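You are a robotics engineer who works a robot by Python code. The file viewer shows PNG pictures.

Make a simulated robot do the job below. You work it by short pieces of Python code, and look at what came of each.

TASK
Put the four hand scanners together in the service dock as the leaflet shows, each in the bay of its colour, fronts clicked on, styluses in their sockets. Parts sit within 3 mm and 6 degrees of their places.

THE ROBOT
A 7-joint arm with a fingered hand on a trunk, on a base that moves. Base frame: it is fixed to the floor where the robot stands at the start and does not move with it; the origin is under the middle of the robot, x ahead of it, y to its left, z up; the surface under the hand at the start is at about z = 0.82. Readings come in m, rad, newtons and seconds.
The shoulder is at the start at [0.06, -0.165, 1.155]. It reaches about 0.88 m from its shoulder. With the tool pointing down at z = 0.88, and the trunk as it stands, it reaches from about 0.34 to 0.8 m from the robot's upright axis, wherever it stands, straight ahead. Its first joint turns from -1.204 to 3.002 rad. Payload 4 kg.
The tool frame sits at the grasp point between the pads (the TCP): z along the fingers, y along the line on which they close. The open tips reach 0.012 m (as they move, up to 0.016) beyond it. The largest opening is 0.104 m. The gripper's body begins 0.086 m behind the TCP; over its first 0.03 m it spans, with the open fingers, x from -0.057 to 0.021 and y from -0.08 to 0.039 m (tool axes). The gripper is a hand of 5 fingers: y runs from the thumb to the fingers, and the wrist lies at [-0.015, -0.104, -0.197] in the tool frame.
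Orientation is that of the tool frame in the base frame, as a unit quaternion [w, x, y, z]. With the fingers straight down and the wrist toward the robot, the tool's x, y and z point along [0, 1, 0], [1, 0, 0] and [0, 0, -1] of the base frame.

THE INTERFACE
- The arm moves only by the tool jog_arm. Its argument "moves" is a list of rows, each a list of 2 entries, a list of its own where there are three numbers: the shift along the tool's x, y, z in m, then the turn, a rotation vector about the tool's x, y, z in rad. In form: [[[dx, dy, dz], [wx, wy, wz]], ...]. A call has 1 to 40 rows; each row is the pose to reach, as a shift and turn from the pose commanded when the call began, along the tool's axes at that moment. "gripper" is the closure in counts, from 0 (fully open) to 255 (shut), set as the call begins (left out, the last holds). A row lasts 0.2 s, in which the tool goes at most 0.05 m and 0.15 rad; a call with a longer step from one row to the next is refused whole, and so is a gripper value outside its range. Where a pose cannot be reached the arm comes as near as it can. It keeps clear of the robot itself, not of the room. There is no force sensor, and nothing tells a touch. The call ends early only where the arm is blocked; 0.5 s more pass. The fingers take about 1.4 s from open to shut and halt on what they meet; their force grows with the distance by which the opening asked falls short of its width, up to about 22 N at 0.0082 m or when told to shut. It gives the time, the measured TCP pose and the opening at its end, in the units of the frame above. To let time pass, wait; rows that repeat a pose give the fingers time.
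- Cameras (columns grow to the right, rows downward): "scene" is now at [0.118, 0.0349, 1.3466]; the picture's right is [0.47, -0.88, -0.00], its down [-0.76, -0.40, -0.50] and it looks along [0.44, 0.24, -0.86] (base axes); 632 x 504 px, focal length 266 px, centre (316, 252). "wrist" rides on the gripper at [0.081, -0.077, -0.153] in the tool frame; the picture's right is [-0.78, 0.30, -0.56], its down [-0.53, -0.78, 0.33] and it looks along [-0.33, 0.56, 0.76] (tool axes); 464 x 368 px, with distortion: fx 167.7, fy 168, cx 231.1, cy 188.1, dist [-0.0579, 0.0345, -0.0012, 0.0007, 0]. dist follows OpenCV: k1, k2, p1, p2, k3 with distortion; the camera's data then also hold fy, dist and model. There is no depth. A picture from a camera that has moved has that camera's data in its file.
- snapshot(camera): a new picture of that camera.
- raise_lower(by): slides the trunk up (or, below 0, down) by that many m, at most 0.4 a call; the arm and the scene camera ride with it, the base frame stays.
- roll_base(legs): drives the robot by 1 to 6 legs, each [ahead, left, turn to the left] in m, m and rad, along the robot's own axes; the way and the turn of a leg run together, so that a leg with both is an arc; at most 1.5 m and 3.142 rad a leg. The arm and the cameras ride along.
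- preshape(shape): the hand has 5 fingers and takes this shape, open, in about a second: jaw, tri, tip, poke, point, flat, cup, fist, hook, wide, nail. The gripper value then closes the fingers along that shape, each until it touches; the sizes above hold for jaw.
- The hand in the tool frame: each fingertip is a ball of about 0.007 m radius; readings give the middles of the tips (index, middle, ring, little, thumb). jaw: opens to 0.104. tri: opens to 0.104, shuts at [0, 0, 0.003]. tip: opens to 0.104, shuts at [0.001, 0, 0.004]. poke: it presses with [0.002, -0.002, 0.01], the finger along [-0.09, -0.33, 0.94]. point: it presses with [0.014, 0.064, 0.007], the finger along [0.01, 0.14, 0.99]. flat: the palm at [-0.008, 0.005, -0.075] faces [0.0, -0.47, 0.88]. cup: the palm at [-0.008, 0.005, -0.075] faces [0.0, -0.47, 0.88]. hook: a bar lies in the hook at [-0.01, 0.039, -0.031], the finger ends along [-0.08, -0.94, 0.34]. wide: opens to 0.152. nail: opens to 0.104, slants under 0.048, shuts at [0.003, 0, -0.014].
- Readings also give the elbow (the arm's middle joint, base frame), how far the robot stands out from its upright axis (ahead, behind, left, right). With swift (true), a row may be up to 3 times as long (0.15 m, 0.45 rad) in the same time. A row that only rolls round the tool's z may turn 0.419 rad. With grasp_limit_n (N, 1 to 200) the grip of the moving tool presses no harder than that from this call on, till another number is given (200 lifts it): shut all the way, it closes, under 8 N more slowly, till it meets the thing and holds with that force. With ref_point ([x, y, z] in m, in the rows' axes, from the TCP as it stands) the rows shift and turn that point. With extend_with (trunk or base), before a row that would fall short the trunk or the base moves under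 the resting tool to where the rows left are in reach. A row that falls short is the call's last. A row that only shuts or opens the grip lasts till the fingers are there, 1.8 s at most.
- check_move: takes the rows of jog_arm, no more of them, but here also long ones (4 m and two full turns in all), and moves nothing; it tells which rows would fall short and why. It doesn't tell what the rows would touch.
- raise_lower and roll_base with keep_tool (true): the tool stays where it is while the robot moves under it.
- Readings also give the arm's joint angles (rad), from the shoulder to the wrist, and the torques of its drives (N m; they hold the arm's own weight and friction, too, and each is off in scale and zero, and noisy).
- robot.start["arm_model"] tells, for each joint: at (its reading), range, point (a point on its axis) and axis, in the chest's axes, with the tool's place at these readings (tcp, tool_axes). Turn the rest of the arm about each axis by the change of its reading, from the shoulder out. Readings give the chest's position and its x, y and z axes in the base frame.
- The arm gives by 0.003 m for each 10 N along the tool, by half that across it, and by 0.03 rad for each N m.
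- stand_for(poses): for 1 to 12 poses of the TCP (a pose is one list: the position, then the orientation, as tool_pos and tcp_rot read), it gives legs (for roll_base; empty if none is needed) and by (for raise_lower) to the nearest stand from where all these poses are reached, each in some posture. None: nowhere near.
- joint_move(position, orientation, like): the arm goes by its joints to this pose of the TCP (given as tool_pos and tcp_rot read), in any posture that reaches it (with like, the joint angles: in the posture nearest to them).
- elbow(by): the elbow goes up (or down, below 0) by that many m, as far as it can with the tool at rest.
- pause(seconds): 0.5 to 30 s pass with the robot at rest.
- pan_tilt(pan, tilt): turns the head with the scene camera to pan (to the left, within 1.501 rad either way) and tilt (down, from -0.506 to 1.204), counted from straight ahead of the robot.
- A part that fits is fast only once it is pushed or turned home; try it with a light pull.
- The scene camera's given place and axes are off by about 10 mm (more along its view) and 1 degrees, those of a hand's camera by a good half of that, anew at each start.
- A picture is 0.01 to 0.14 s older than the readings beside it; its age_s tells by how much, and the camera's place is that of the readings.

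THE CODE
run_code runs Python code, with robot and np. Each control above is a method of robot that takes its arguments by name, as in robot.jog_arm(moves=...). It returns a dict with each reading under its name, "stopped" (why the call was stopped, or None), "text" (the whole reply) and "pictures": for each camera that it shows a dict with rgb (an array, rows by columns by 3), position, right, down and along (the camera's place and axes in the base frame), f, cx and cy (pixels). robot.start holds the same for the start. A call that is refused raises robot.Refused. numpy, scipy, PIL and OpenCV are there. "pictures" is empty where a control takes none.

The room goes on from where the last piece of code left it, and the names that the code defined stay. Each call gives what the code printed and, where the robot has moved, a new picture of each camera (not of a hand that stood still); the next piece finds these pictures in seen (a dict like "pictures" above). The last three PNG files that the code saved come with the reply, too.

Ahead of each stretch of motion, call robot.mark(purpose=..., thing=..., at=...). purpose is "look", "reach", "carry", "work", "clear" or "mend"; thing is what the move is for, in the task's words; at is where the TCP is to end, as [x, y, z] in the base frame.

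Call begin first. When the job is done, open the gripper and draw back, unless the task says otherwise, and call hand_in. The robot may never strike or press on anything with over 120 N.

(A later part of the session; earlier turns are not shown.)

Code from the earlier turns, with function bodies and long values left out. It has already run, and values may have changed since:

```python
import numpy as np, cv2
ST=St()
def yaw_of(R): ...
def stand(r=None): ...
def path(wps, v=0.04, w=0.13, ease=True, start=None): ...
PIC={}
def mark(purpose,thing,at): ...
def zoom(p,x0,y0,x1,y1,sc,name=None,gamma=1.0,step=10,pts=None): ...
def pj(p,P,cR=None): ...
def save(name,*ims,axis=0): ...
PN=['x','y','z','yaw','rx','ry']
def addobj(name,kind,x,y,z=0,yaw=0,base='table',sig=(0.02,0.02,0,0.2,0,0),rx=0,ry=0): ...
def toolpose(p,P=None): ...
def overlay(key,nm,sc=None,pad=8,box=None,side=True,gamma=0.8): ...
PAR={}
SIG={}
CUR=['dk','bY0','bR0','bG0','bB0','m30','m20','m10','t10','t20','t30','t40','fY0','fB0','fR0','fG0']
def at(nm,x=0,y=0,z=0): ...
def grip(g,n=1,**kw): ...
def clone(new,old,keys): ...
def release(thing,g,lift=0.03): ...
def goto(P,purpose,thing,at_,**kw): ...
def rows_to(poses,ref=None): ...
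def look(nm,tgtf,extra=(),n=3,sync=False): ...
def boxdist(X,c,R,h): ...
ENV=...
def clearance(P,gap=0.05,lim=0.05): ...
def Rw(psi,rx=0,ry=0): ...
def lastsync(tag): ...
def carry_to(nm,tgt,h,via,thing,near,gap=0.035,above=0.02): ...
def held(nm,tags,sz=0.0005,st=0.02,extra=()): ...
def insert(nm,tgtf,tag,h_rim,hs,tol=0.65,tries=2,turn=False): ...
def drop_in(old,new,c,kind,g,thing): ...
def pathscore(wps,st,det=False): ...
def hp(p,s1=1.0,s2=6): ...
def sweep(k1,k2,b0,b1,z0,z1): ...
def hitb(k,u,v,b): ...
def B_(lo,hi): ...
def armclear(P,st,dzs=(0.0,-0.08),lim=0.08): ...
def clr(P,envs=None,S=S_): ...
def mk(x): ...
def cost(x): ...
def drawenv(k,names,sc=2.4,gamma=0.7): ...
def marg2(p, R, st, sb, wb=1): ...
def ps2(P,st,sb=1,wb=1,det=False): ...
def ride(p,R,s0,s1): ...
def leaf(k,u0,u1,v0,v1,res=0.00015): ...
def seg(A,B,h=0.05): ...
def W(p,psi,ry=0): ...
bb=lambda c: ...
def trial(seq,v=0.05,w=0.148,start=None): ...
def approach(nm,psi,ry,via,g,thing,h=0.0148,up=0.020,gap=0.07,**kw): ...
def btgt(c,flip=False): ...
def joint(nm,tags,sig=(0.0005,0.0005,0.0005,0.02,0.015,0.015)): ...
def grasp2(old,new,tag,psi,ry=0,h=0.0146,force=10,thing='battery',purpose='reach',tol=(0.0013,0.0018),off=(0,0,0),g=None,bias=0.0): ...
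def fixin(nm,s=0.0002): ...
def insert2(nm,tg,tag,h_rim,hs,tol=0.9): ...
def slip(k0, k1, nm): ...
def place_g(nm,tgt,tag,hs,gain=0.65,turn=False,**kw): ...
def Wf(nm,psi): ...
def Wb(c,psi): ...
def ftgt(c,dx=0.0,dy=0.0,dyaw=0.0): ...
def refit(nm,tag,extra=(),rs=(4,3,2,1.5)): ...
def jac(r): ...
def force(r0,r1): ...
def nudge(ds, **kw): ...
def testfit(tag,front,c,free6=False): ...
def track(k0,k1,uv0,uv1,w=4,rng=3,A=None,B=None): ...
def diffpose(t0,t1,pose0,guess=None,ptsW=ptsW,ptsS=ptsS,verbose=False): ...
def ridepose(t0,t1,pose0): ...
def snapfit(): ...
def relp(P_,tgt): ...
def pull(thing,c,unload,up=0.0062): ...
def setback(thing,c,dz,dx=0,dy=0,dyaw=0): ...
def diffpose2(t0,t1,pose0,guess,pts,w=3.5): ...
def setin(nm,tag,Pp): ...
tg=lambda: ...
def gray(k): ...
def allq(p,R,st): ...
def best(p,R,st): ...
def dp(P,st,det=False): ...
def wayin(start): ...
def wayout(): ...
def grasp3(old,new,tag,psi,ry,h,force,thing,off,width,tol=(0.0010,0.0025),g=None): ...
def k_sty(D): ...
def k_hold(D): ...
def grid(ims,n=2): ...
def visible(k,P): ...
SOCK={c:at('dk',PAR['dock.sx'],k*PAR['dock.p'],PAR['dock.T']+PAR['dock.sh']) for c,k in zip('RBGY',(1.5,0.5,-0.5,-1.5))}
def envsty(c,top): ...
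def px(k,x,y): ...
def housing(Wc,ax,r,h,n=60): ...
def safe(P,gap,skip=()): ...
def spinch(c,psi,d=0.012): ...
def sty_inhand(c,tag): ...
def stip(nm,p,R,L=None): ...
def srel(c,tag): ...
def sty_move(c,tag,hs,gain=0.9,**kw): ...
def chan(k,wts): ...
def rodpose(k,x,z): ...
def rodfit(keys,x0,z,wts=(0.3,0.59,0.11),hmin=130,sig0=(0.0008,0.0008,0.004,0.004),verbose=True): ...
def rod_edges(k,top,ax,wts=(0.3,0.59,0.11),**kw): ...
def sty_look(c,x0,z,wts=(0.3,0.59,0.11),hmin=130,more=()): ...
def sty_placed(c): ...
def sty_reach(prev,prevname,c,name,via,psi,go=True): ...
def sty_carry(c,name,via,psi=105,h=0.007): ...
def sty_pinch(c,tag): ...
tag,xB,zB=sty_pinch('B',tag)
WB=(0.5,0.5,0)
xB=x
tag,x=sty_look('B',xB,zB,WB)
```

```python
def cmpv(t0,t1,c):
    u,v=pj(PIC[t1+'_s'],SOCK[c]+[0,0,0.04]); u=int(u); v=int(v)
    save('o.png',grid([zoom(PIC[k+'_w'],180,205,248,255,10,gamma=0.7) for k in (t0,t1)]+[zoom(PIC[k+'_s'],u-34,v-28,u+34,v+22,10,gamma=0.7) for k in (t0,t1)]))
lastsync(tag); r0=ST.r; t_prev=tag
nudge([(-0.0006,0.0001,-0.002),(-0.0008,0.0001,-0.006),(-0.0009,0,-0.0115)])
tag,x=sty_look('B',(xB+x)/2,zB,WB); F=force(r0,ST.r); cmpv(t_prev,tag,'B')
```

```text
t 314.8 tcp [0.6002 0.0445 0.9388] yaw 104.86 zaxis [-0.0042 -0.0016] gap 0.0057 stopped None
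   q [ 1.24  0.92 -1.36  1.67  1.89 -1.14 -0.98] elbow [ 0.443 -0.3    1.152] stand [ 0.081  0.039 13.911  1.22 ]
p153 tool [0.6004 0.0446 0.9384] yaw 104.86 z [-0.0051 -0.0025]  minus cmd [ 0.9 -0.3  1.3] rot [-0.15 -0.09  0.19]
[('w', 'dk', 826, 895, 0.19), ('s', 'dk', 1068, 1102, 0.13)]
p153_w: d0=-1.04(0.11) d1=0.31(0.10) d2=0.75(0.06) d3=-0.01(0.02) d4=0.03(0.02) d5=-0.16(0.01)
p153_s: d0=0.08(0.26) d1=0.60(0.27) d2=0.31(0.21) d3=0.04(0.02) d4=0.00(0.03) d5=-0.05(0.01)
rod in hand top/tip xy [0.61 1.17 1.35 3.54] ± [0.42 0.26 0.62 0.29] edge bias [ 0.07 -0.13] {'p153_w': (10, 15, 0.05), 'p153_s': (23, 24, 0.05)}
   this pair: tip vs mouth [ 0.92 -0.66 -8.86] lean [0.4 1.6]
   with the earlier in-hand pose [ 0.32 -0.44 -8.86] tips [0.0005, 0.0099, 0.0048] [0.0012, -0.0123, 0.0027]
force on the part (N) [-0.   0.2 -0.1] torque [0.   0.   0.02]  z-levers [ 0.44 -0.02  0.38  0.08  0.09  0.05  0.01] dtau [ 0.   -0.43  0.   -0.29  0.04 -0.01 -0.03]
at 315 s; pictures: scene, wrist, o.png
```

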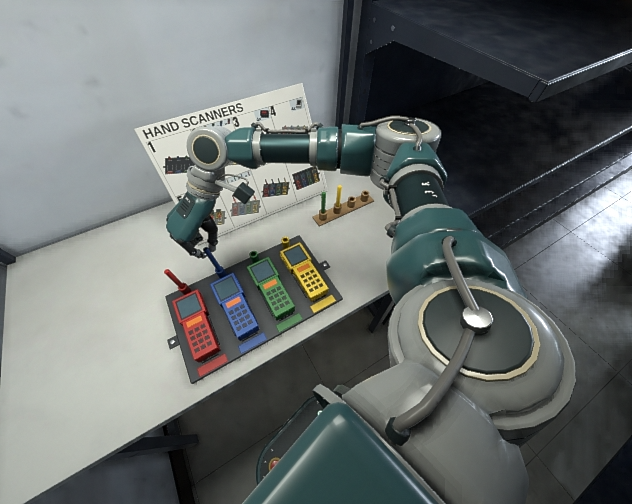

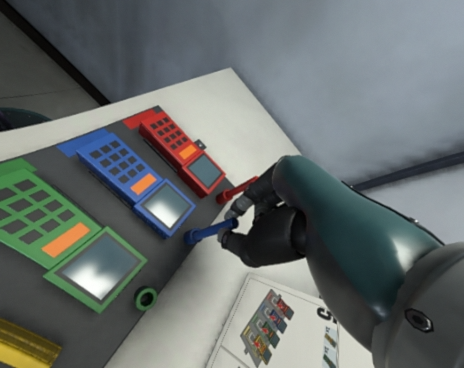

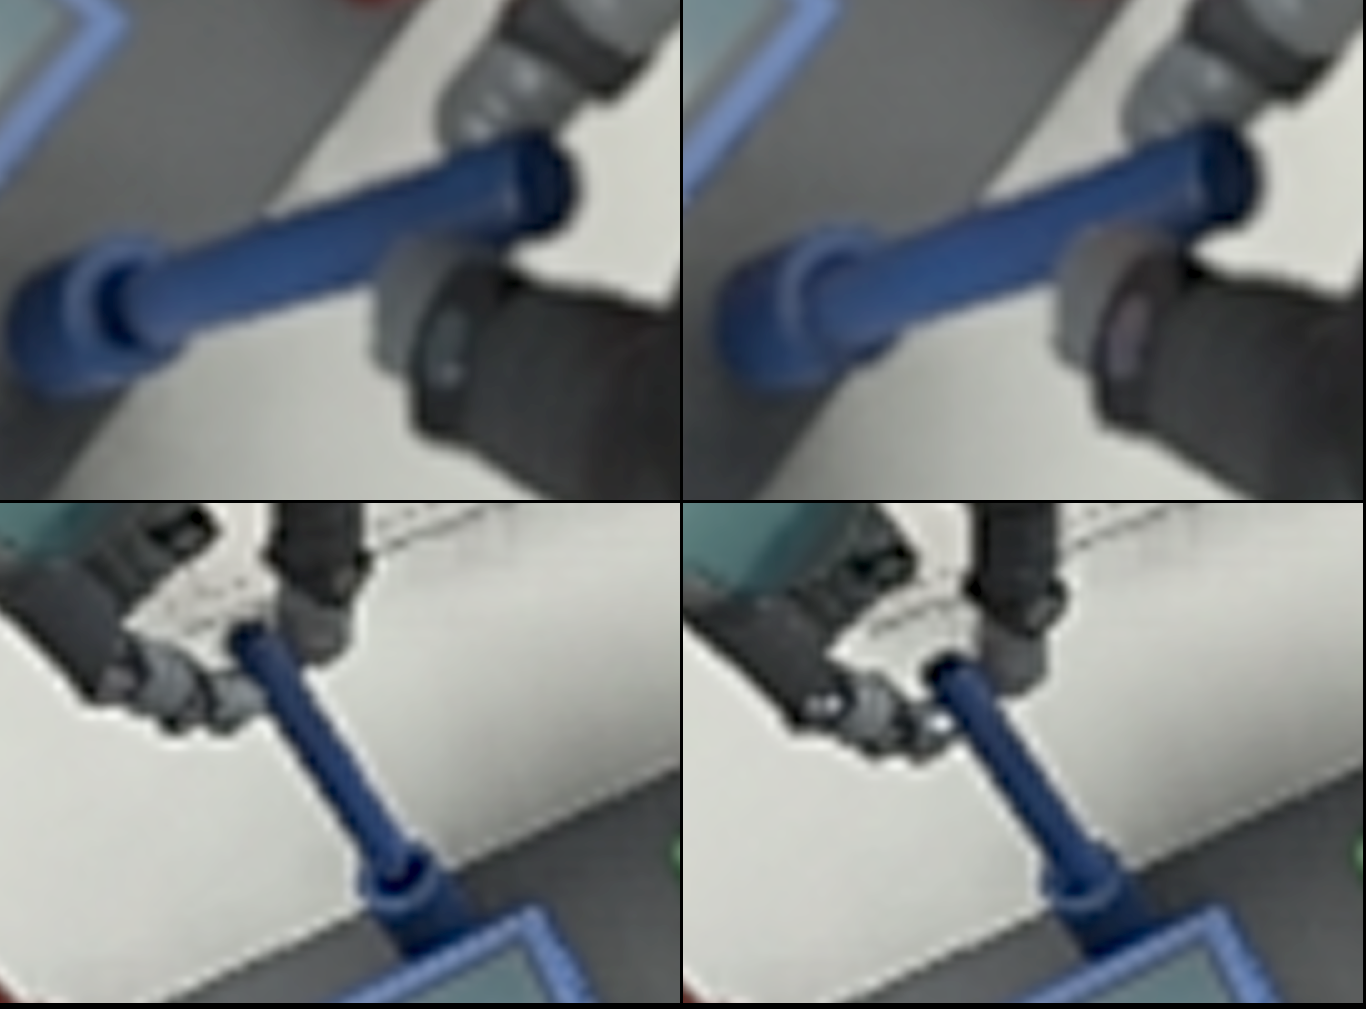

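```python
lastsync(tag); t_prev=tag
mark('work','blue stylus (push home)',SOCK['B']+[0,0,0.059])
nudge([(-0.0002,-0.0002,-0.004),(-0.0006,-0.0006,-0.011),(-0.0009,-0.001,-0.018),(-0.001,-0.0012,-0.0225)])
tag,x=sty_look('B',x,zB,WB); F=force(r0,ST.r); cmpv(t_prev,tag,'B')
```

```text
t 316.0 tcp [0.5987 0.0445 0.9177] yaw 104.86 zaxis [-0.0038  0.0023] gap 0.0056 stopped None
   q [ 1.2   0.92 -1.36  1.66  1.87 -1.11 -1.  ] elbow [ 0.439 -0.303  1.143] stand [ 0.082  0.039 13.911  1.22 ]
p154 tool [0.5986 0.0446 0.918 ] yaw 104.77 z [-0.0037  0.0015]  minus cmd [-0.1  0.9  1.8] rot [ 0.23 -0.11  0.07]
[('w', 'dk', 752, 795, 0.19), ('s', 'dk', 1064, 1099, 0.13)]
p154_w: d0=-0.18(0.10) d1=0.15(0.10) d2=0.24(0.06) d3=-0.08(0.02) d4=0.01(0.02) d5=-0.09(0.01)
p154_s: d0=0.30(0.26) d1=0.53(0.27) d2=0.12(0.21) d3=0.05(0.02) d4=-0.00(0.03) d5=-0.05(0.01)
rod in hand top/tip xy [0.63 0.86 1.06 4.68] ± [0.62 0.45 1.35 0.75] edge bias [ 0.06 -0.18] {'p154_w': (2, 4, 0.04), 'p154_s': (13, 13, 0.06)}
   this pair: tip vs mouth [  0.3   -1.44 -29.12] lean [-0.1  2.2]
   with the earlier in-hand pose [ -0.28  -0.42 -29.12] tips [0.001, 0.0084, 0.0046] [0.0012, -0.0123, 0.0027]
force on the part (N) [-0.3 -0.6 -5.3] torque [0.02 0.   0.01]  z-levers [ 0.44 -0.02  0.38  0.09  0.09  0.05  0.01] dtau [-2.96  0.5  -1.91 -0.78 -0.42 -0.38 -0.08]
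at 316 s; pictures: scene, wrist, o.png
```

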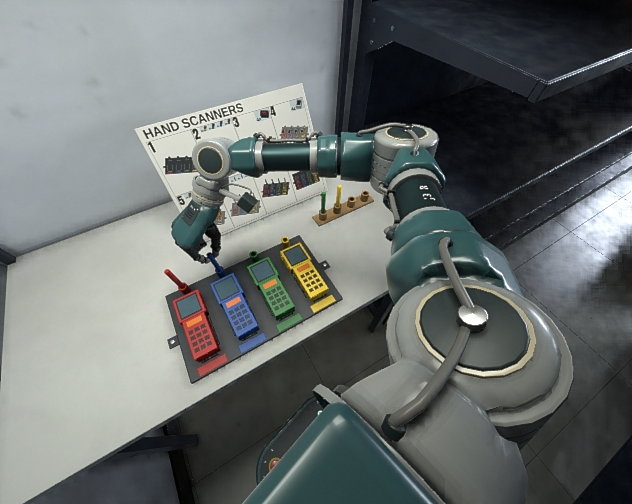

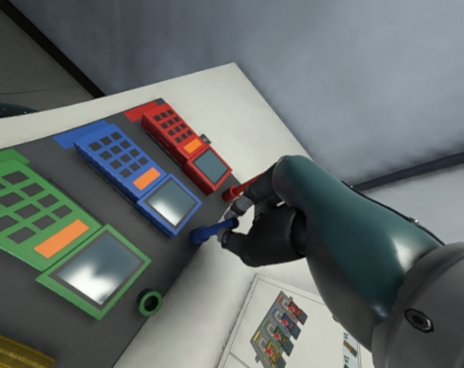

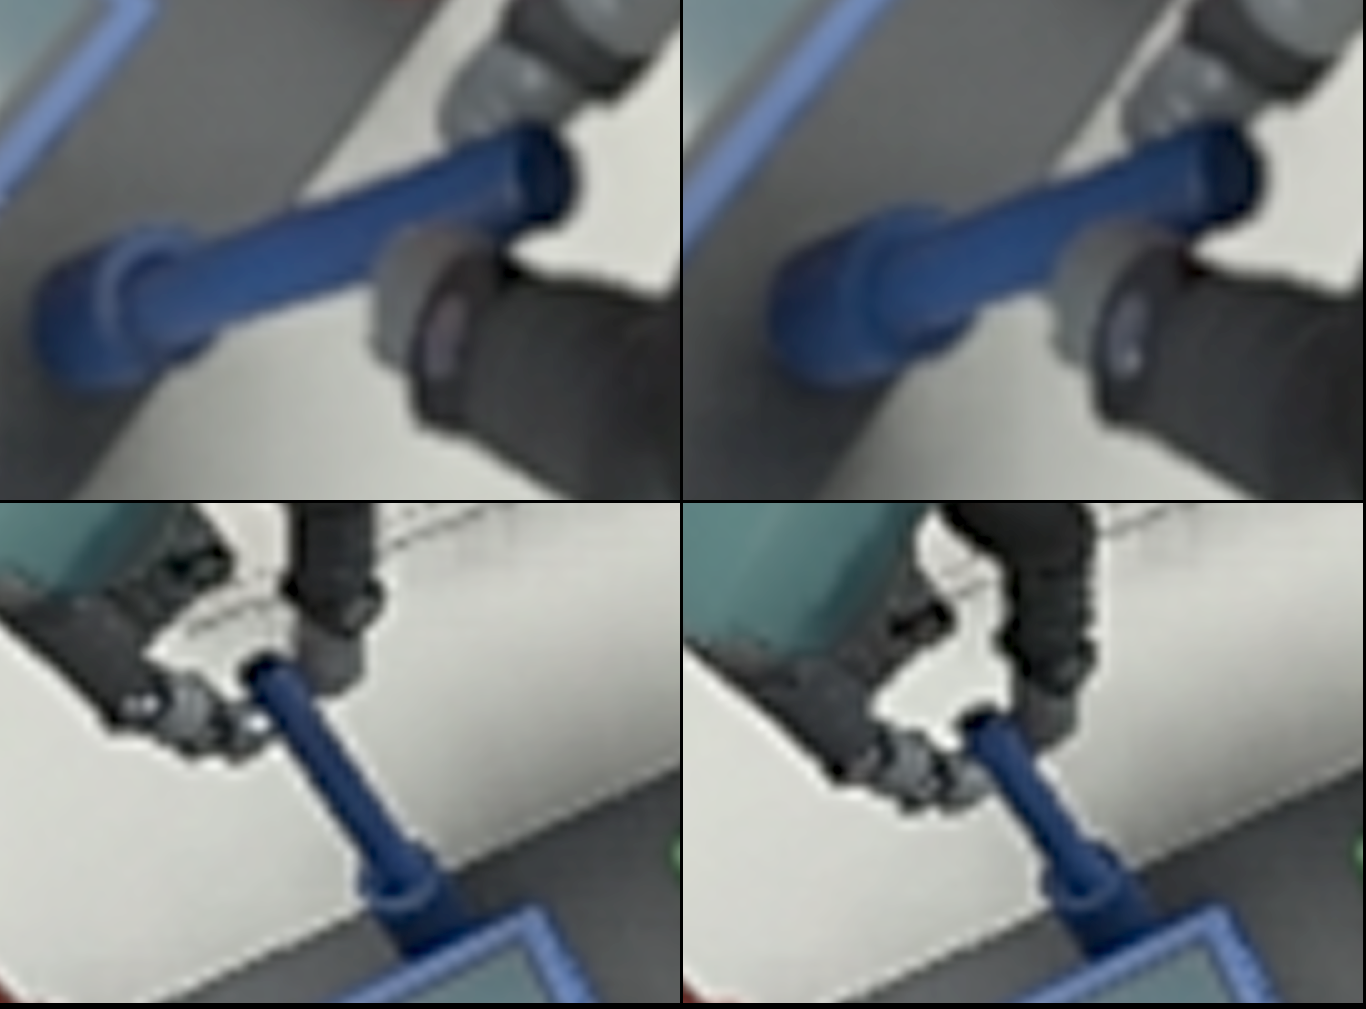

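```python
def sty_reach(prev,prevname,c,name,via,psi):
    p0,R0_=ST.cmd; G=spinch(c,psi)+[0,0,0.001]
    P=[(np.r_[p0[:2],z_],R0_) for z_ in (p0[2]+0.014,0.957)]
    P+=path(list(via)+[(G[0],G[1],G[2]+0.036,psi,0,0)],v=0.045,w=0.145,start=P[-1],ease=False)
    P+=[(G+[0,0,dz],Rw(psi,0,0)) for dz in (0.028,0.016,0.005,0)]
    print(len(P),'rows',[(round(float(p[1]),3),round(float(p[2]),3),round(yaw_of(R))) for p,R in P],'dp',dp(P,stand()))
    safe(P[2:-3],0.028); safe(P,0.028,skip=('sty'+c,'sty'+prev))
    assert 'every row is in reach' in robot.check_move(moves=rows_to(P))['text']
    release(prevname,184)
    if ST.r['finger_gap']<0.023: grip(184,n=2)
    goto(P,'reach',name,G)
    tag=look(None,None,extra=['s'+c,'s'+prev+'p']); tp=np.array(ST.r['fingertips']); t,R=toolpose(PIC[tag+'_w'])
    print('stylus in tool axes at the pinch height (mm)',(R.T@(at('s'+c,0,0,-0.012)-t)*1000).round(1),'tips middle',((tp[0]+tp[4])*500).round(1))
    save('o.png',overlay(tag+'_w','s'+c,pad=25),overlay(tag+'_s','s'+prev+'p',pad=18)); return tag
sty_placed('B'); lastsync(tag)
tag=sty_reach('B','blue stylus','G','green stylus',[(0.602,0.015,0.972,99,0,0),(0.615,-0.11,0.976,74,0,0),(0.631,-0.245,0.967,50,0,0)],45)
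```

```text
14 rows [(0.045, 0.932, 105), (0.045, 0.957, 105), (0.007, 0.973, 97), (-0.032, 0.975, 90), (-0.071, 0.976, 82), (-0.111, 0.976, 74), (-0.153, 0.975, 66), (-0.195, 0.972, 58), (-0.238, 0.968, 51), (-0.278, 0.955, 45), (-0.278, 0.947, 45), (-0.278, 0.935, 45), (-0.278, 0.924, 45), (-0.278, 0.919, 45)] dp 0.7
clearance {'styB': (0.032, 0, [-0.01, 0.02, 0.0]), 'styG': (0.013, 8, [0.0, -0.02, 0.0]), 'styY': (0.027, 8, [0.0, -0.02, 0.0])}
  arm {'shelfUp': (0.079, 4, 6, [0.32, -0.42, 1.22])} margin 0.7
clearance {'styR': (0.042, 0, [-0.01, 0.03, -0.02]), 'styB': (0.003, 0, [0.0, -0.02, 0.0]), 'styG': (0.004, 12, [0.0, -0.02, 0.0]), 'styY': (0.018, 13, [0.0, -0.03, -0.02])}
  arm {'shelfUp': (0.079, 6, 6, [0.32, -0.42, 1.22])} margin 0.7
t 317.7 tcp [0.5986 0.0427 0.9161] yaw 104.86 zaxis [-0.0042 -0.0016] gap 0.0301 stopped None
   q [ 1.2   0.92 -1.36  1.66  1.87 -1.11 -1.  ] elbow [ 0.441 -0.303  1.145] stand [ 0.083  0.039 13.911  1.22 ]
   tips [[0.0, 0.0224, 0.0039], [-0.0087, -0.0034, -0.0476], [-0.0257, -0.0068, -0.0559], [-0.0366, -0.0077, -0.0633], [-0.0002, -0.0228, 0.0035]]
t 321.0 tcp [ 0.6368 -0.2796  0.9185] yaw 45.53 zaxis [ 0.0005 -0.0028] gap 0.03 stopped None
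   q [ 1.03  1.58 -1.33  1.64  1.99 -0.73 -0.74] elbow [ 0.276 -0.426  1.216] stand [ 0.081  0.038 13.911  1.219]
p155 tool [ 0.6354 -0.2799  0.9186] yaw 45.42 z [-0.0031 -0.0061]  minus cmd [ 1.6 -2.  -0.7] rot [-0.35  0.18  0.42]
[('w', 'dk', 1031, 1094, 0.21), ('w', 'sG', 67, 75, 0.12), ('w', 'sBp', 66, 69, 0.13), ('s', 'dk', 1071, 1090, 0.13), ('s', 'sG', 74, 76, 0.11), ('s', 'sBp', 79, 81, 0.17)]
p155_w: d0=1.64(0.12) d1=1.94(0.06) d2=-0.84(0.07) d3=-0.08(0.01) d4=-0.09(0.03) d5=0.04(0.01)
p155_s: d0=0.04(0.26) d1=0.33(0.26) d2=0.21(0.21) d3=0.05(0.02) d4=-0.01(0.03) d5=-0.03(0.01)
sG: x=632.55(0.30) y=-277.38(0.11) z=103.36(0.33) rx=-0.24(0.22) ry=0.01(0.45)
sBp: x=597.95(0.53) y=41.19(0.24) z=107.24(0.93) rx=-0.19(0.35) ry=-0.22(0.56)
stylus in tool axes at the pinch height (mm) [ 2.9 -1.6  3.6] tips middle [-0.1 -0.2  3.7]
at 321 s; pictures: scene, wrist, o.png
```

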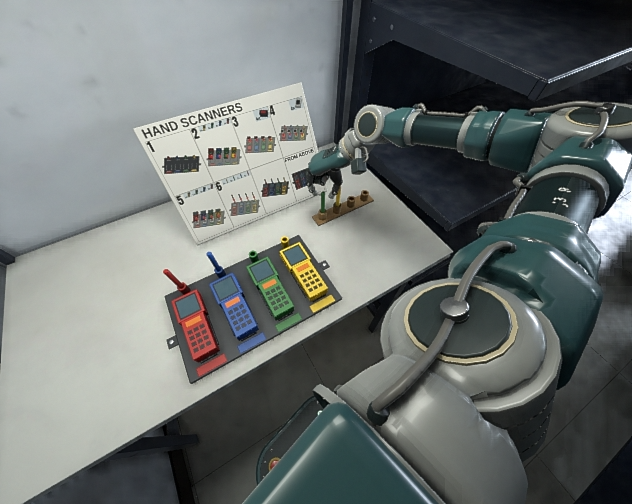

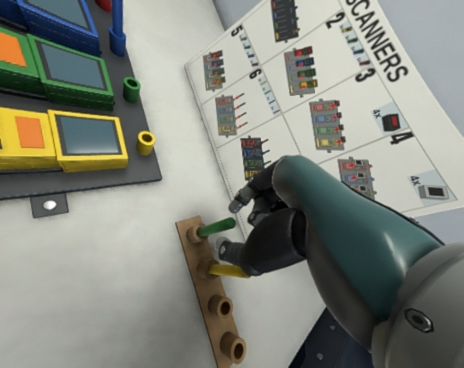

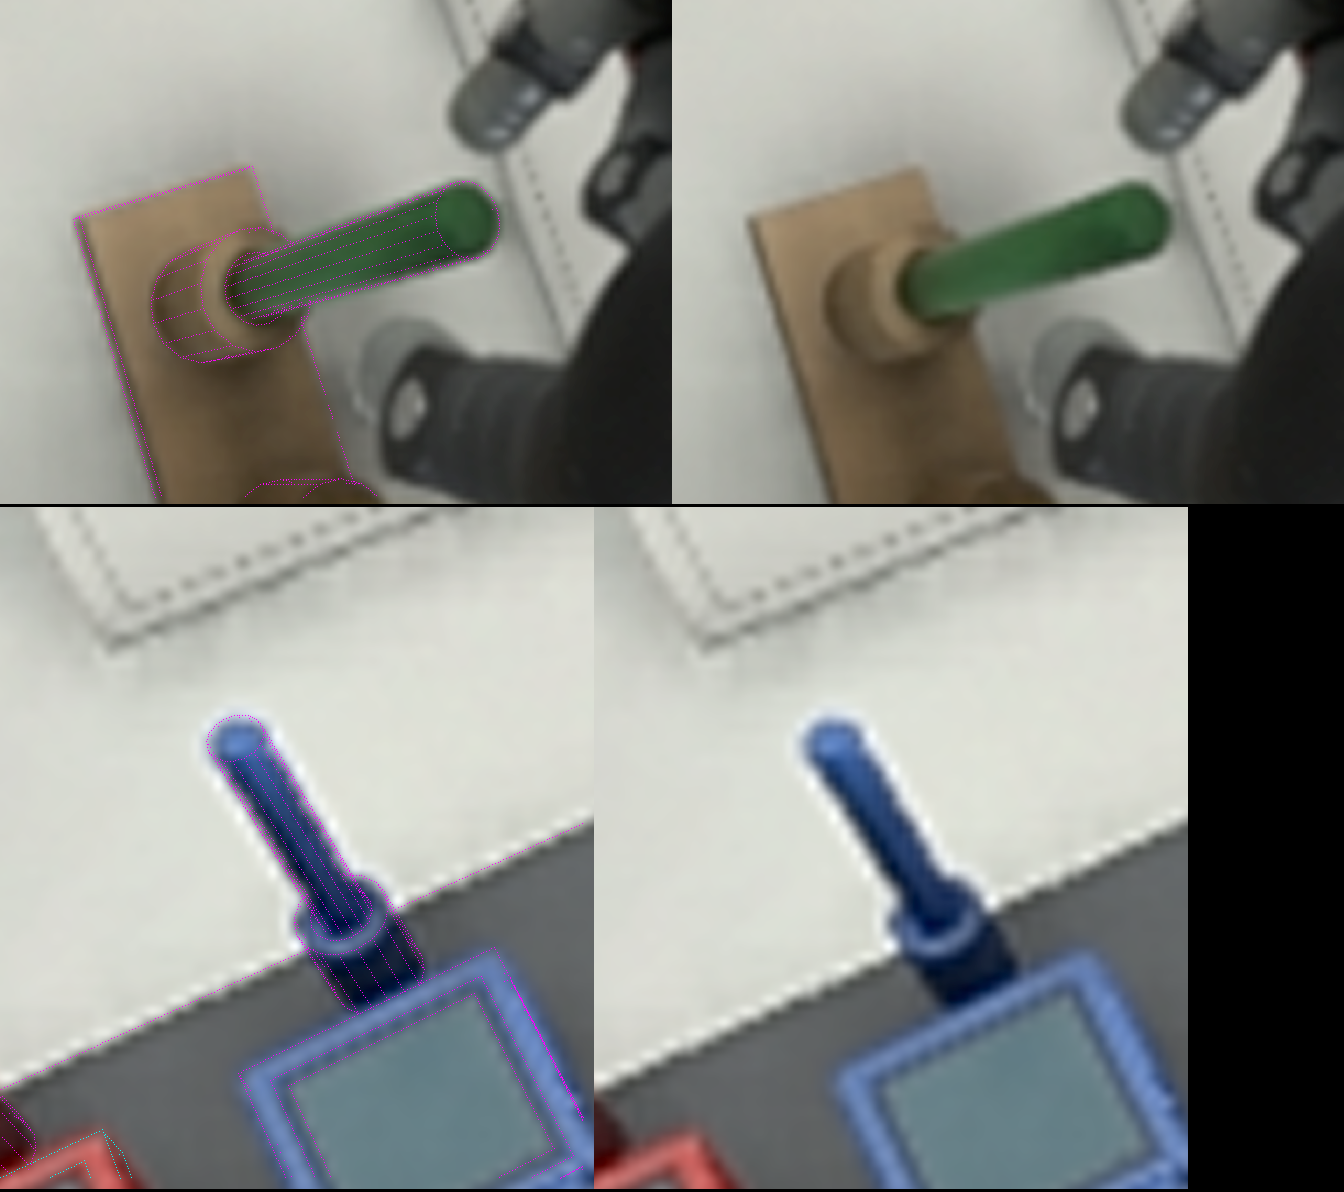

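```python
lastsync(tag); d_=ST.cmd[1]@np.array([0.002,-0.0006,0.0012]); nudge([d_])
tag,xG,zG=sty_pinch('G',tag); print(xG,zG)
assert abs(xG[0]-0.0008)<0.002
sty_carry('G','green stylus',[(0.624,-0.258,0.880,50),(0.608,-0.19,0.886,68),(0.599,-0.11,0.886,90)])
WG=(0.6,0.1,0.3)
tag,x=sty_look('G',xG,zG,WG)
```

```text
t 321.6 tcp [ 0.635  -0.2781  0.9169] yaw 45.64 zaxis [ 0.0005 -0.0028] gap 0.03 stopped None
   q [ 1.03  1.59 -1.34  1.64  1.99 -0.73 -0.74] elbow [ 0.276 -0.426  1.216] stand [ 0.081  0.037 13.911  1.218]
t 323.3 tcp [ 0.6353 -0.278   0.917 ] yaw 45.64 zaxis [ 0.0005 -0.0028] gap 0.009 stopped None
   q [ 1.03  1.59 -1.34  1.64  1.99 -0.73 -0.74] elbow [ 0.276 -0.426  1.216] stand [ 0.081  0.038 13.911  1.218]
   tips [[0.0006, 0.0107, 0.0042], [-0.0079, -0.0044, -0.0522], [-0.0246, -0.0075, -0.0604], [-0.036, -0.0071, -0.066], [0.0, -0.0114, 0.0026]]
p156 tool [ 0.6349 -0.2779  0.9171] yaw 45.53 z [ 0.0001 -0.0063]  minus cmd [ 1.1 -0.6  0.5] rot [ 0.07 -0.09  0.06]
[('w', 'dk', 1028, 1098, 0.19), ('w', 'sG', 31, 40, 0.19), ('s', 'dk', 1066, 1091, 0.13), ('s', 'sG', 40, 40, 0.08)]
p156_w: d0=-0.38(0.12) d1=0.14(0.06) d2=-0.41(0.07) d3=-0.08(0.01) d4=-0.01(0.03) d5=-0.08(0.01)
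p156_s: d0=0.10(0.26) d1=0.37(0.26) d2=0.22(0.21) d3=0.06(0.02) d4=-0.01(0.03) d5=-0.03(0.01)
sG: x=632.93(0.84) y=-277.11(0.34) z=103.60(0.40) rx=-0.52(0.49) ry=0.06(0.91)
sGh: x=1.30(0.00) y=0.47(0.00) z=9.67(0.00) yaw=-135.45(0.00) rx=0.11(0.00) ry=0.00(0.00)
[0.0013 0.0005 0.0013 0.0007] 0.009671745054294469
14 rows; stylus clear {'styY': (0.038, 0)} tip [(0.633, -0.278, 0.835), (0.633, -0.278, 0.849), (0.633, -0.278, 0.867), (0.618, -0.244, 0.882), (0.611, -0.213, 0.885), (0.605, -0.183, 0.886), (0.601, -0.154, 0.886), (0.598, -0.124, 0.886), (0.597, -0.092, 0.886), (0.597, -0.056, 0.885), (0.597, -0.048, 0.88), (0.597, -0.048, 0.874), (0.597, -0.048, 0.869), (0.597, -0.048, 0.866)] dp 0.74
clearance {'styY': (0.024, 0, [0.0, -0.02, -0.01])}
  arm {'shelfUp': (0.078, 6, 6, [0.32, -0.42, 1.22])} margin 0.74
t 326.4 tcp [ 0.598  -0.0469  0.9577] yaw 104.86 zaxis [0.0029 0.0098] gap 0.0088 stopped None
   q [ 1.23  1.13 -1.31  1.7   2.   -1.22 -1.15] elbow [ 0.398 -0.357  1.173] stand [ 0.082  0.039 13.903  1.22 ]
p157 tool [ 0.598  -0.0468  0.957 ] yaw 104.91 z [0.0011 0.0095]  minus cmd [-0.2  0.3  0.8] rot [ 0.54 -0.06 -0.09]
[('w', 'dk', 1058, 1107, 0.21), ('s', 'dk', 1055, 1096, 0.14)]
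p157_w: d0=-0.09(0.11) d1=-0.40(0.09) d2=1.05(0.07) d3=0.07(0.02) d4=-0.01(0.02) d5=-0.07(0.01)
p157_s: d0=0.27(0.26) d1=0.44(0.25) d2=0.21(0.20) d3=0.06(0.02) d4=0.00(0.03) d5=-0.04(0.01)
rod in hand top/tip xy [ 1.82 -0.29  2.42  2.26] ± [0.26 0.18 0.3  0.17] edge bias [ 0.13 -0.16] {'p157_w': (12, 25, 0.04), 'p157_s': (32, 36, 0.06)}
   this pair: tip vs mouth [-0.88 -0.84  8.17] lean [-0.1  0.9]
   with the earlier in-hand pose [-0.2   1.    8.19] tips [0.0006, 0.0107, 0.0042] [0.0018, -0.0115, 0.0024]
at 326 s; pictures: scene, wrist, o.png
```

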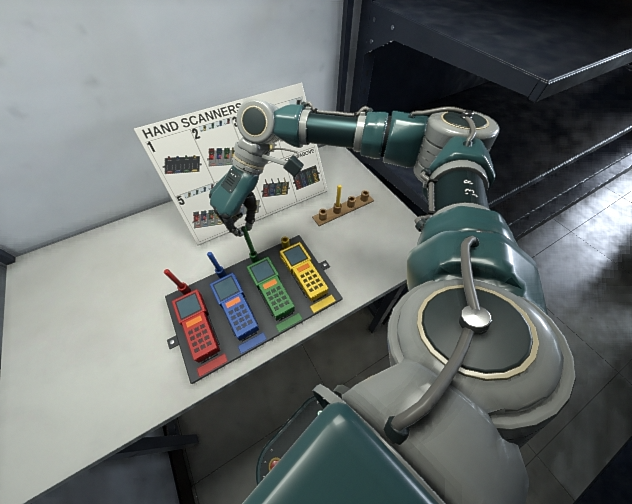

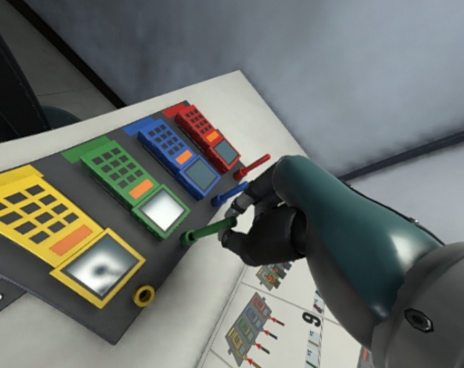

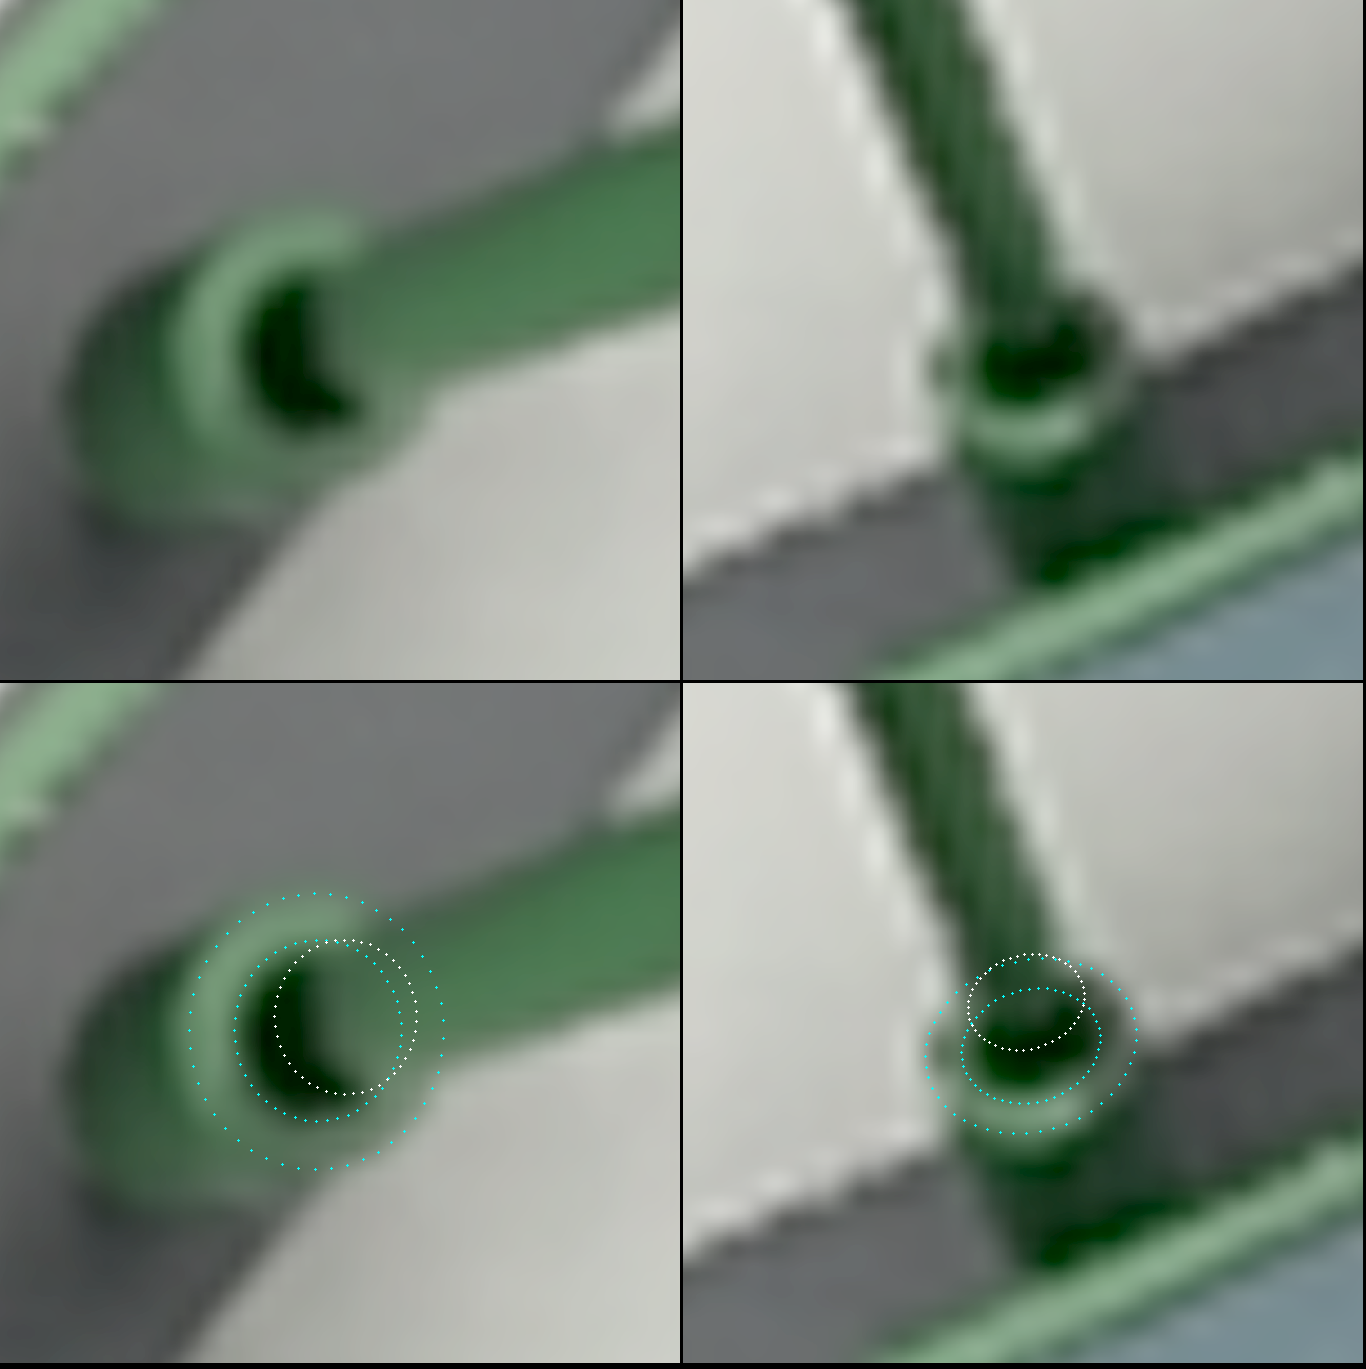

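```python
xG=x; lastsync(tag); nudge([(0.0005,0.0006,-0.003),(0.0005,0.0007,-0.0075)])
tag,x=sty_look('G',xG,zG,WG)
```

```text
t 327.3 tcp [ 0.5981 -0.0466  0.9497] yaw 104.75 zaxis [0.0029 0.0098] gap 0.0088 stopped None
   q [ 1.21  1.13 -1.31  1.7   2.   -1.21 -1.16] elbow [ 0.399 -0.358  1.168] stand [ 0.082  0.039 13.911  1.22 ]
p158 tool [ 0.5982 -0.0471  0.9494] yaw 104.83 z [0.0013 0.01  ]  minus cmd [-0.2 -0.7 -0.5] rot [-0.04  0.   -0.02]
[('w', 'dk', 1054, 1107, 0.2), ('s', 'dk', 1050, 1092, 0.15)]
p158_w: d0=-0.03(0.10) d1=0.70(0.09) d2=0.01(0.07) d3=0.05(0.02) d4=0.01(0.02) d5=-0.02(0.01)
p158_s: d0=0.20(0.26) d1=0.31(0.25) d2=0.21(0.20) d3=0.07(0.02) d4=0.00(0.03) d5=-0.04(0.01)
rod in hand top/tip xy [ 1.93 -0.38  2.43  2.24] ± [0.28 0.19 0.38 0.21] edge bias [ 0.1  -0.14] {'p158_w': (10, 21, 0.04), 'p158_s': (28, 32, 0.06)}
   this pair: tip vs mouth [-0.52 -0.57 -0.12] lean [-0.2  0.9]
   with the earlier in-hand pose [-0.51 -0.58 -0.12] tips [0.0006, 0.0107, 0.0042] [0.0018, -0.0115, 0.0024]
at 327 s; pictures: scene, wrist, o.png
```

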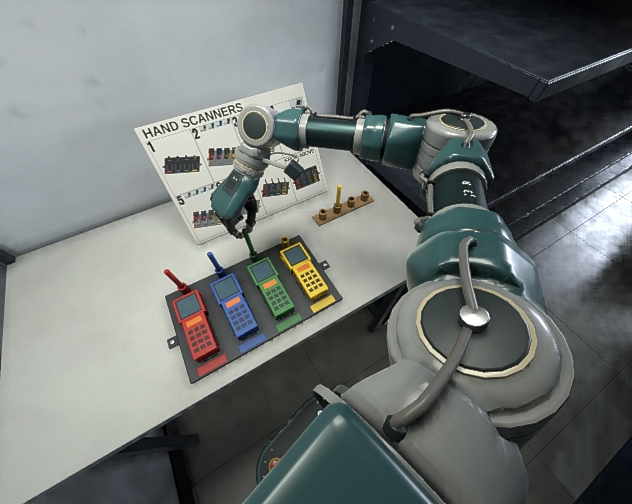

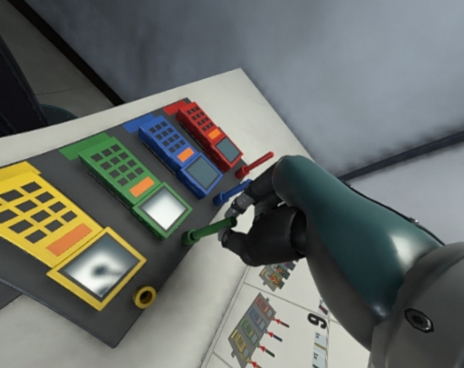

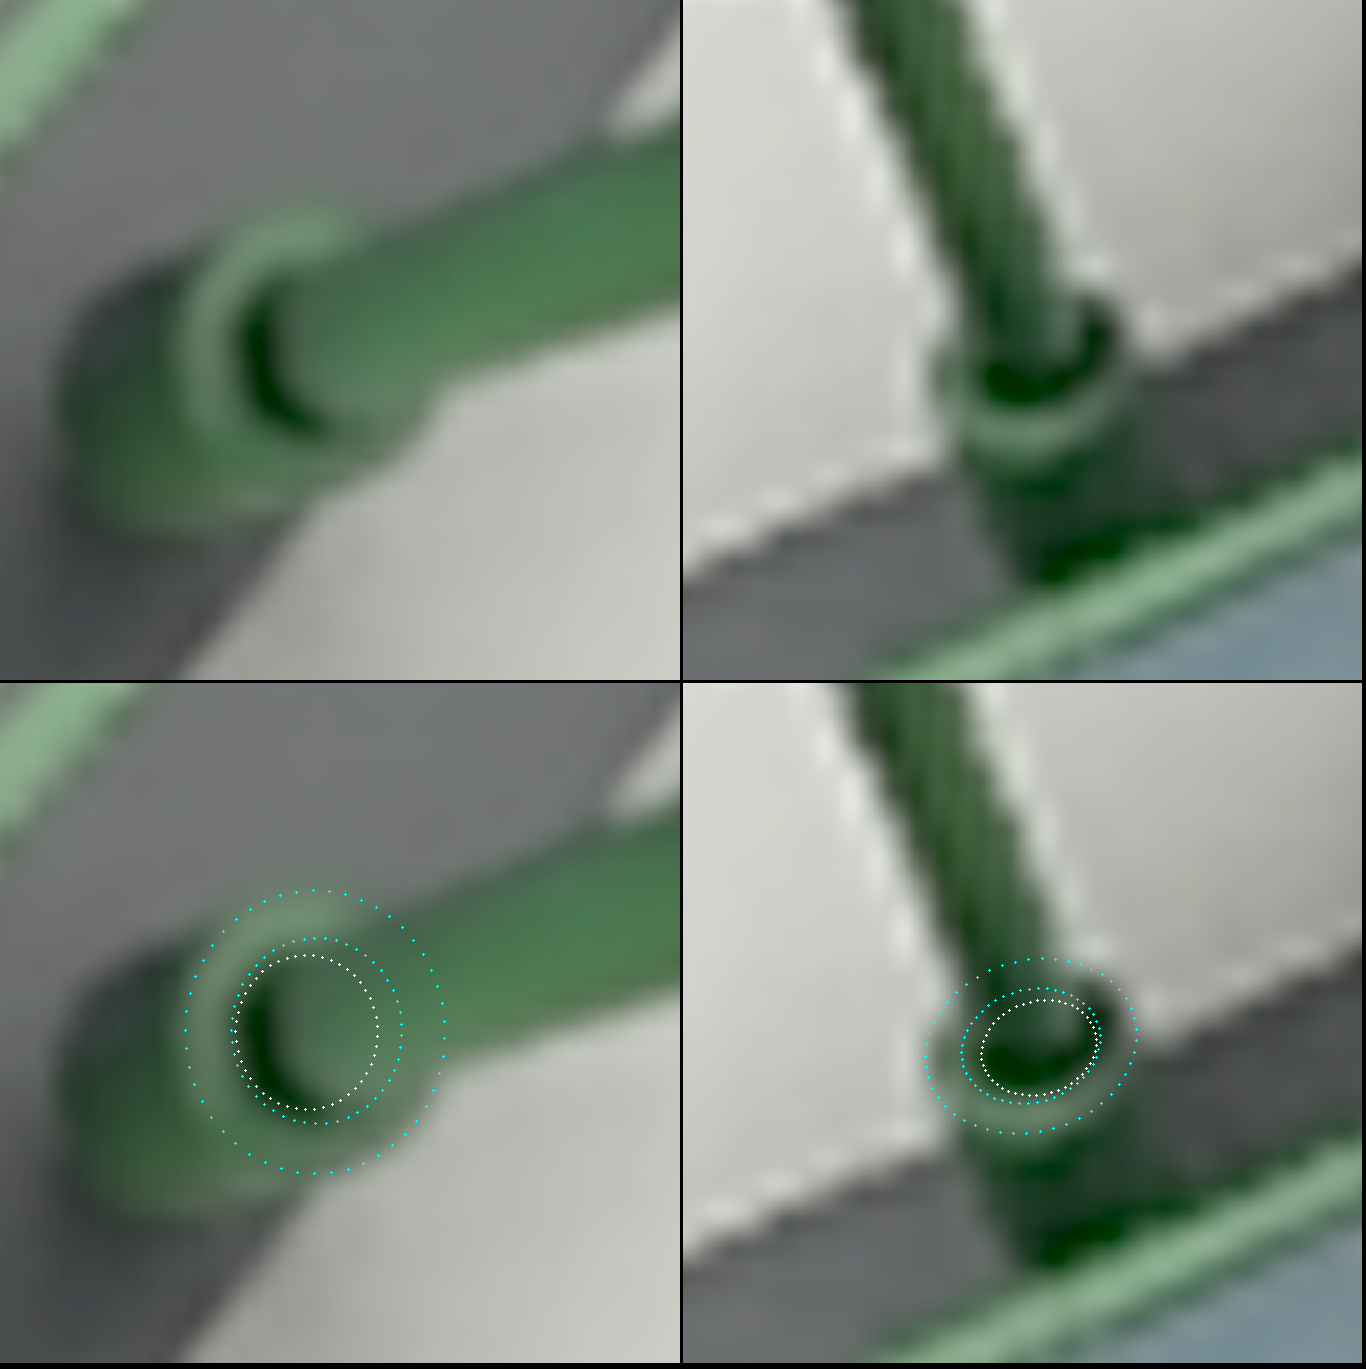

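```python
def sty_insert(c,name,tag,x,z,wts):
    lastsync(tag); r0=ST.r; t0=tag; top,ax,tip=rodpose(tag+'_w',x,z); d=tip-SOCK[c]; dz=-0.010-d[2]
    nudge([(-0.6*d[0],-0.6*d[1],dz*0.2),(-0.8*d[0],-0.8*d[1],dz*0.55),(-0.8*d[0],-0.8*d[1],dz)])
    tag,x2=sty_look(c,x,z,wts); F=force(r0,ST.r); top,ax,tip=rodpose(tag+'_w',x2,z); d=tip-SOCK[c]
    if F[2]<-3 or d[2]>-0.007 or np.abs(x2-x)[2:].max()>0.002 or np.hypot(*d[:2])>0.002: cmpv(t0,tag,c); print('CAUGHT?'); return tag,x2
    lastsync(tag); e=(top-ax*0.012-SOCK[c])[:2]*-0.6; dz=-0.0312-d[2]
    mark('work',name+' (push home)',SOCK[c]+[0,0,0.060])
    nudge([(e[0]*f,e[1]*f,dz*f) for f in (0.18,0.5,0.8,1)])
    tag,x3=sty_look(c,x2,z,wts); F=force(r0,ST.r); cmpv(t0,tag,c); return tag,x3
tag,x=sty_insert('G','green stylus',tag,x,zG,WG)
```

```text
t 328.5 tcp [ 0.5985 -0.0469  0.9393] yaw 104.75 zaxis [0.0049 0.0096] gap 0.0088 stopped None
   q [ 1.23  1.13 -1.36  1.69  2.01 -1.18 -1.18] elbow [ 0.399 -0.357  1.169] stand [ 0.082  0.039 13.911  1.218]
p159 tool [ 0.599  -0.047   0.9399] yaw 104.83 z [0.0016 0.0104]  minus cmd [ 0.3 -0.6  0.7] rot [-0.03 -0.03  0.02]
[('w', 'dk', 1045, 1103, 0.23), ('s', 'dk', 1058, 1089, 0.13)]
p159_w: d0=-0.39(0.10) d1=0.16(0.09) d2=-0.61(0.07) d3=0.00(0.02) d4=-0.03(0.02) d5=-0.00(0.01)
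p159_s: d0=0.24(0.26) d1=0.44(0.25) d2=0.28(0.20) d3=0.06(0.02) d4=0.01(0.03) d5=-0.03(0.01)
rod in hand top/tip xy [ 1.91 -0.26  2.42  2.39] ± [0.34 0.24 0.51 0.3 ] edge bias [ 0.1  -0.15] {'p159_w': (8, 17, 0.03), 'p159_s': (22, 27, 0.08)}
   this pair: tip vs mouth [ 0.37 -0.86 -9.28] lean [-0.2  1. ]
   with the earlier in-hand pose [ 0.33 -0.71 -9.28] tips [0.0006, 0.0107, 0.0042] [0.0018, -0.0115, 0.0024]
force on the part (N) [-0.3  0.  -0.5] torque [ 0.02 -0.   -0.01]  z-levers [0.42 0.01 0.36 0.06 0.1  0.03 0.01] dtau [-0.93  0.65  0.03  0.31  0.03  0.    0.01]
t 329.6 tcp [ 0.6011 -0.0464  0.9197] yaw 104.75 zaxis [0.0031 0.0118] gap 0.0088 stopped None
   q [ 1.19  1.11 -1.37  1.66  2.   -1.15 -1.21] elbow [ 0.397 -0.352  1.16 ] stand [ 0.082  0.039 13.911  1.218]
p160 tool [ 0.6013 -0.0464  0.9197] yaw 104.82 z [0.0049 0.0113]  minus cmd [2.3 0.9 1.7] rot [ 0.05 -0.16 -0.  ]
[('w', 'dk', 1008, 1088, 0.23), ('s', 'dk', 1056, 1085, 0.13)]
p160_w: d0=-1.04(0.09) d1=-0.11(0.08) d2=0.62(0.06) d3=0.00(0.02) d4=0.19(0.02) d5=-0.01(0.01)
p160_s: d0=0.49(0.26) d1=0.31(0.25) d2=0.04(0.20) d3=0.07(0.02) d4=0.01(0.03) d5=-0.04(0.01)
rod in hand top/tip xy [ 2.13 -0.54  3.76  2.7 ] ± [0.56 0.41 1.23 0.76] edge bias [ 0.11 -0.15] {'p160_w': (2, 7, 0.04), 'p160_s': (12, 17, 0.07)}
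   this pair: tip vs mouth [  0.56  -0.97 -28.88] lean [0.3 1.4]
   with the earlier in-hand pose [  1.78  -0.34 -28.87] tips [0.0006, 0.0107, 0.0042] [0.0018, -0.0115, 0.0024]
force on the part (N) [ 0.5  0.5 -4.9] torque [ 0.01 -0.   -0.01]  z-levers [0.42 0.01 0.36 0.07 0.1  0.03 0.01] dtau [-2.39  0.11 -1.39 -0.28 -0.45  0.05 -0.05]
at 330 s; pictures: scene, wrist, o.png
```

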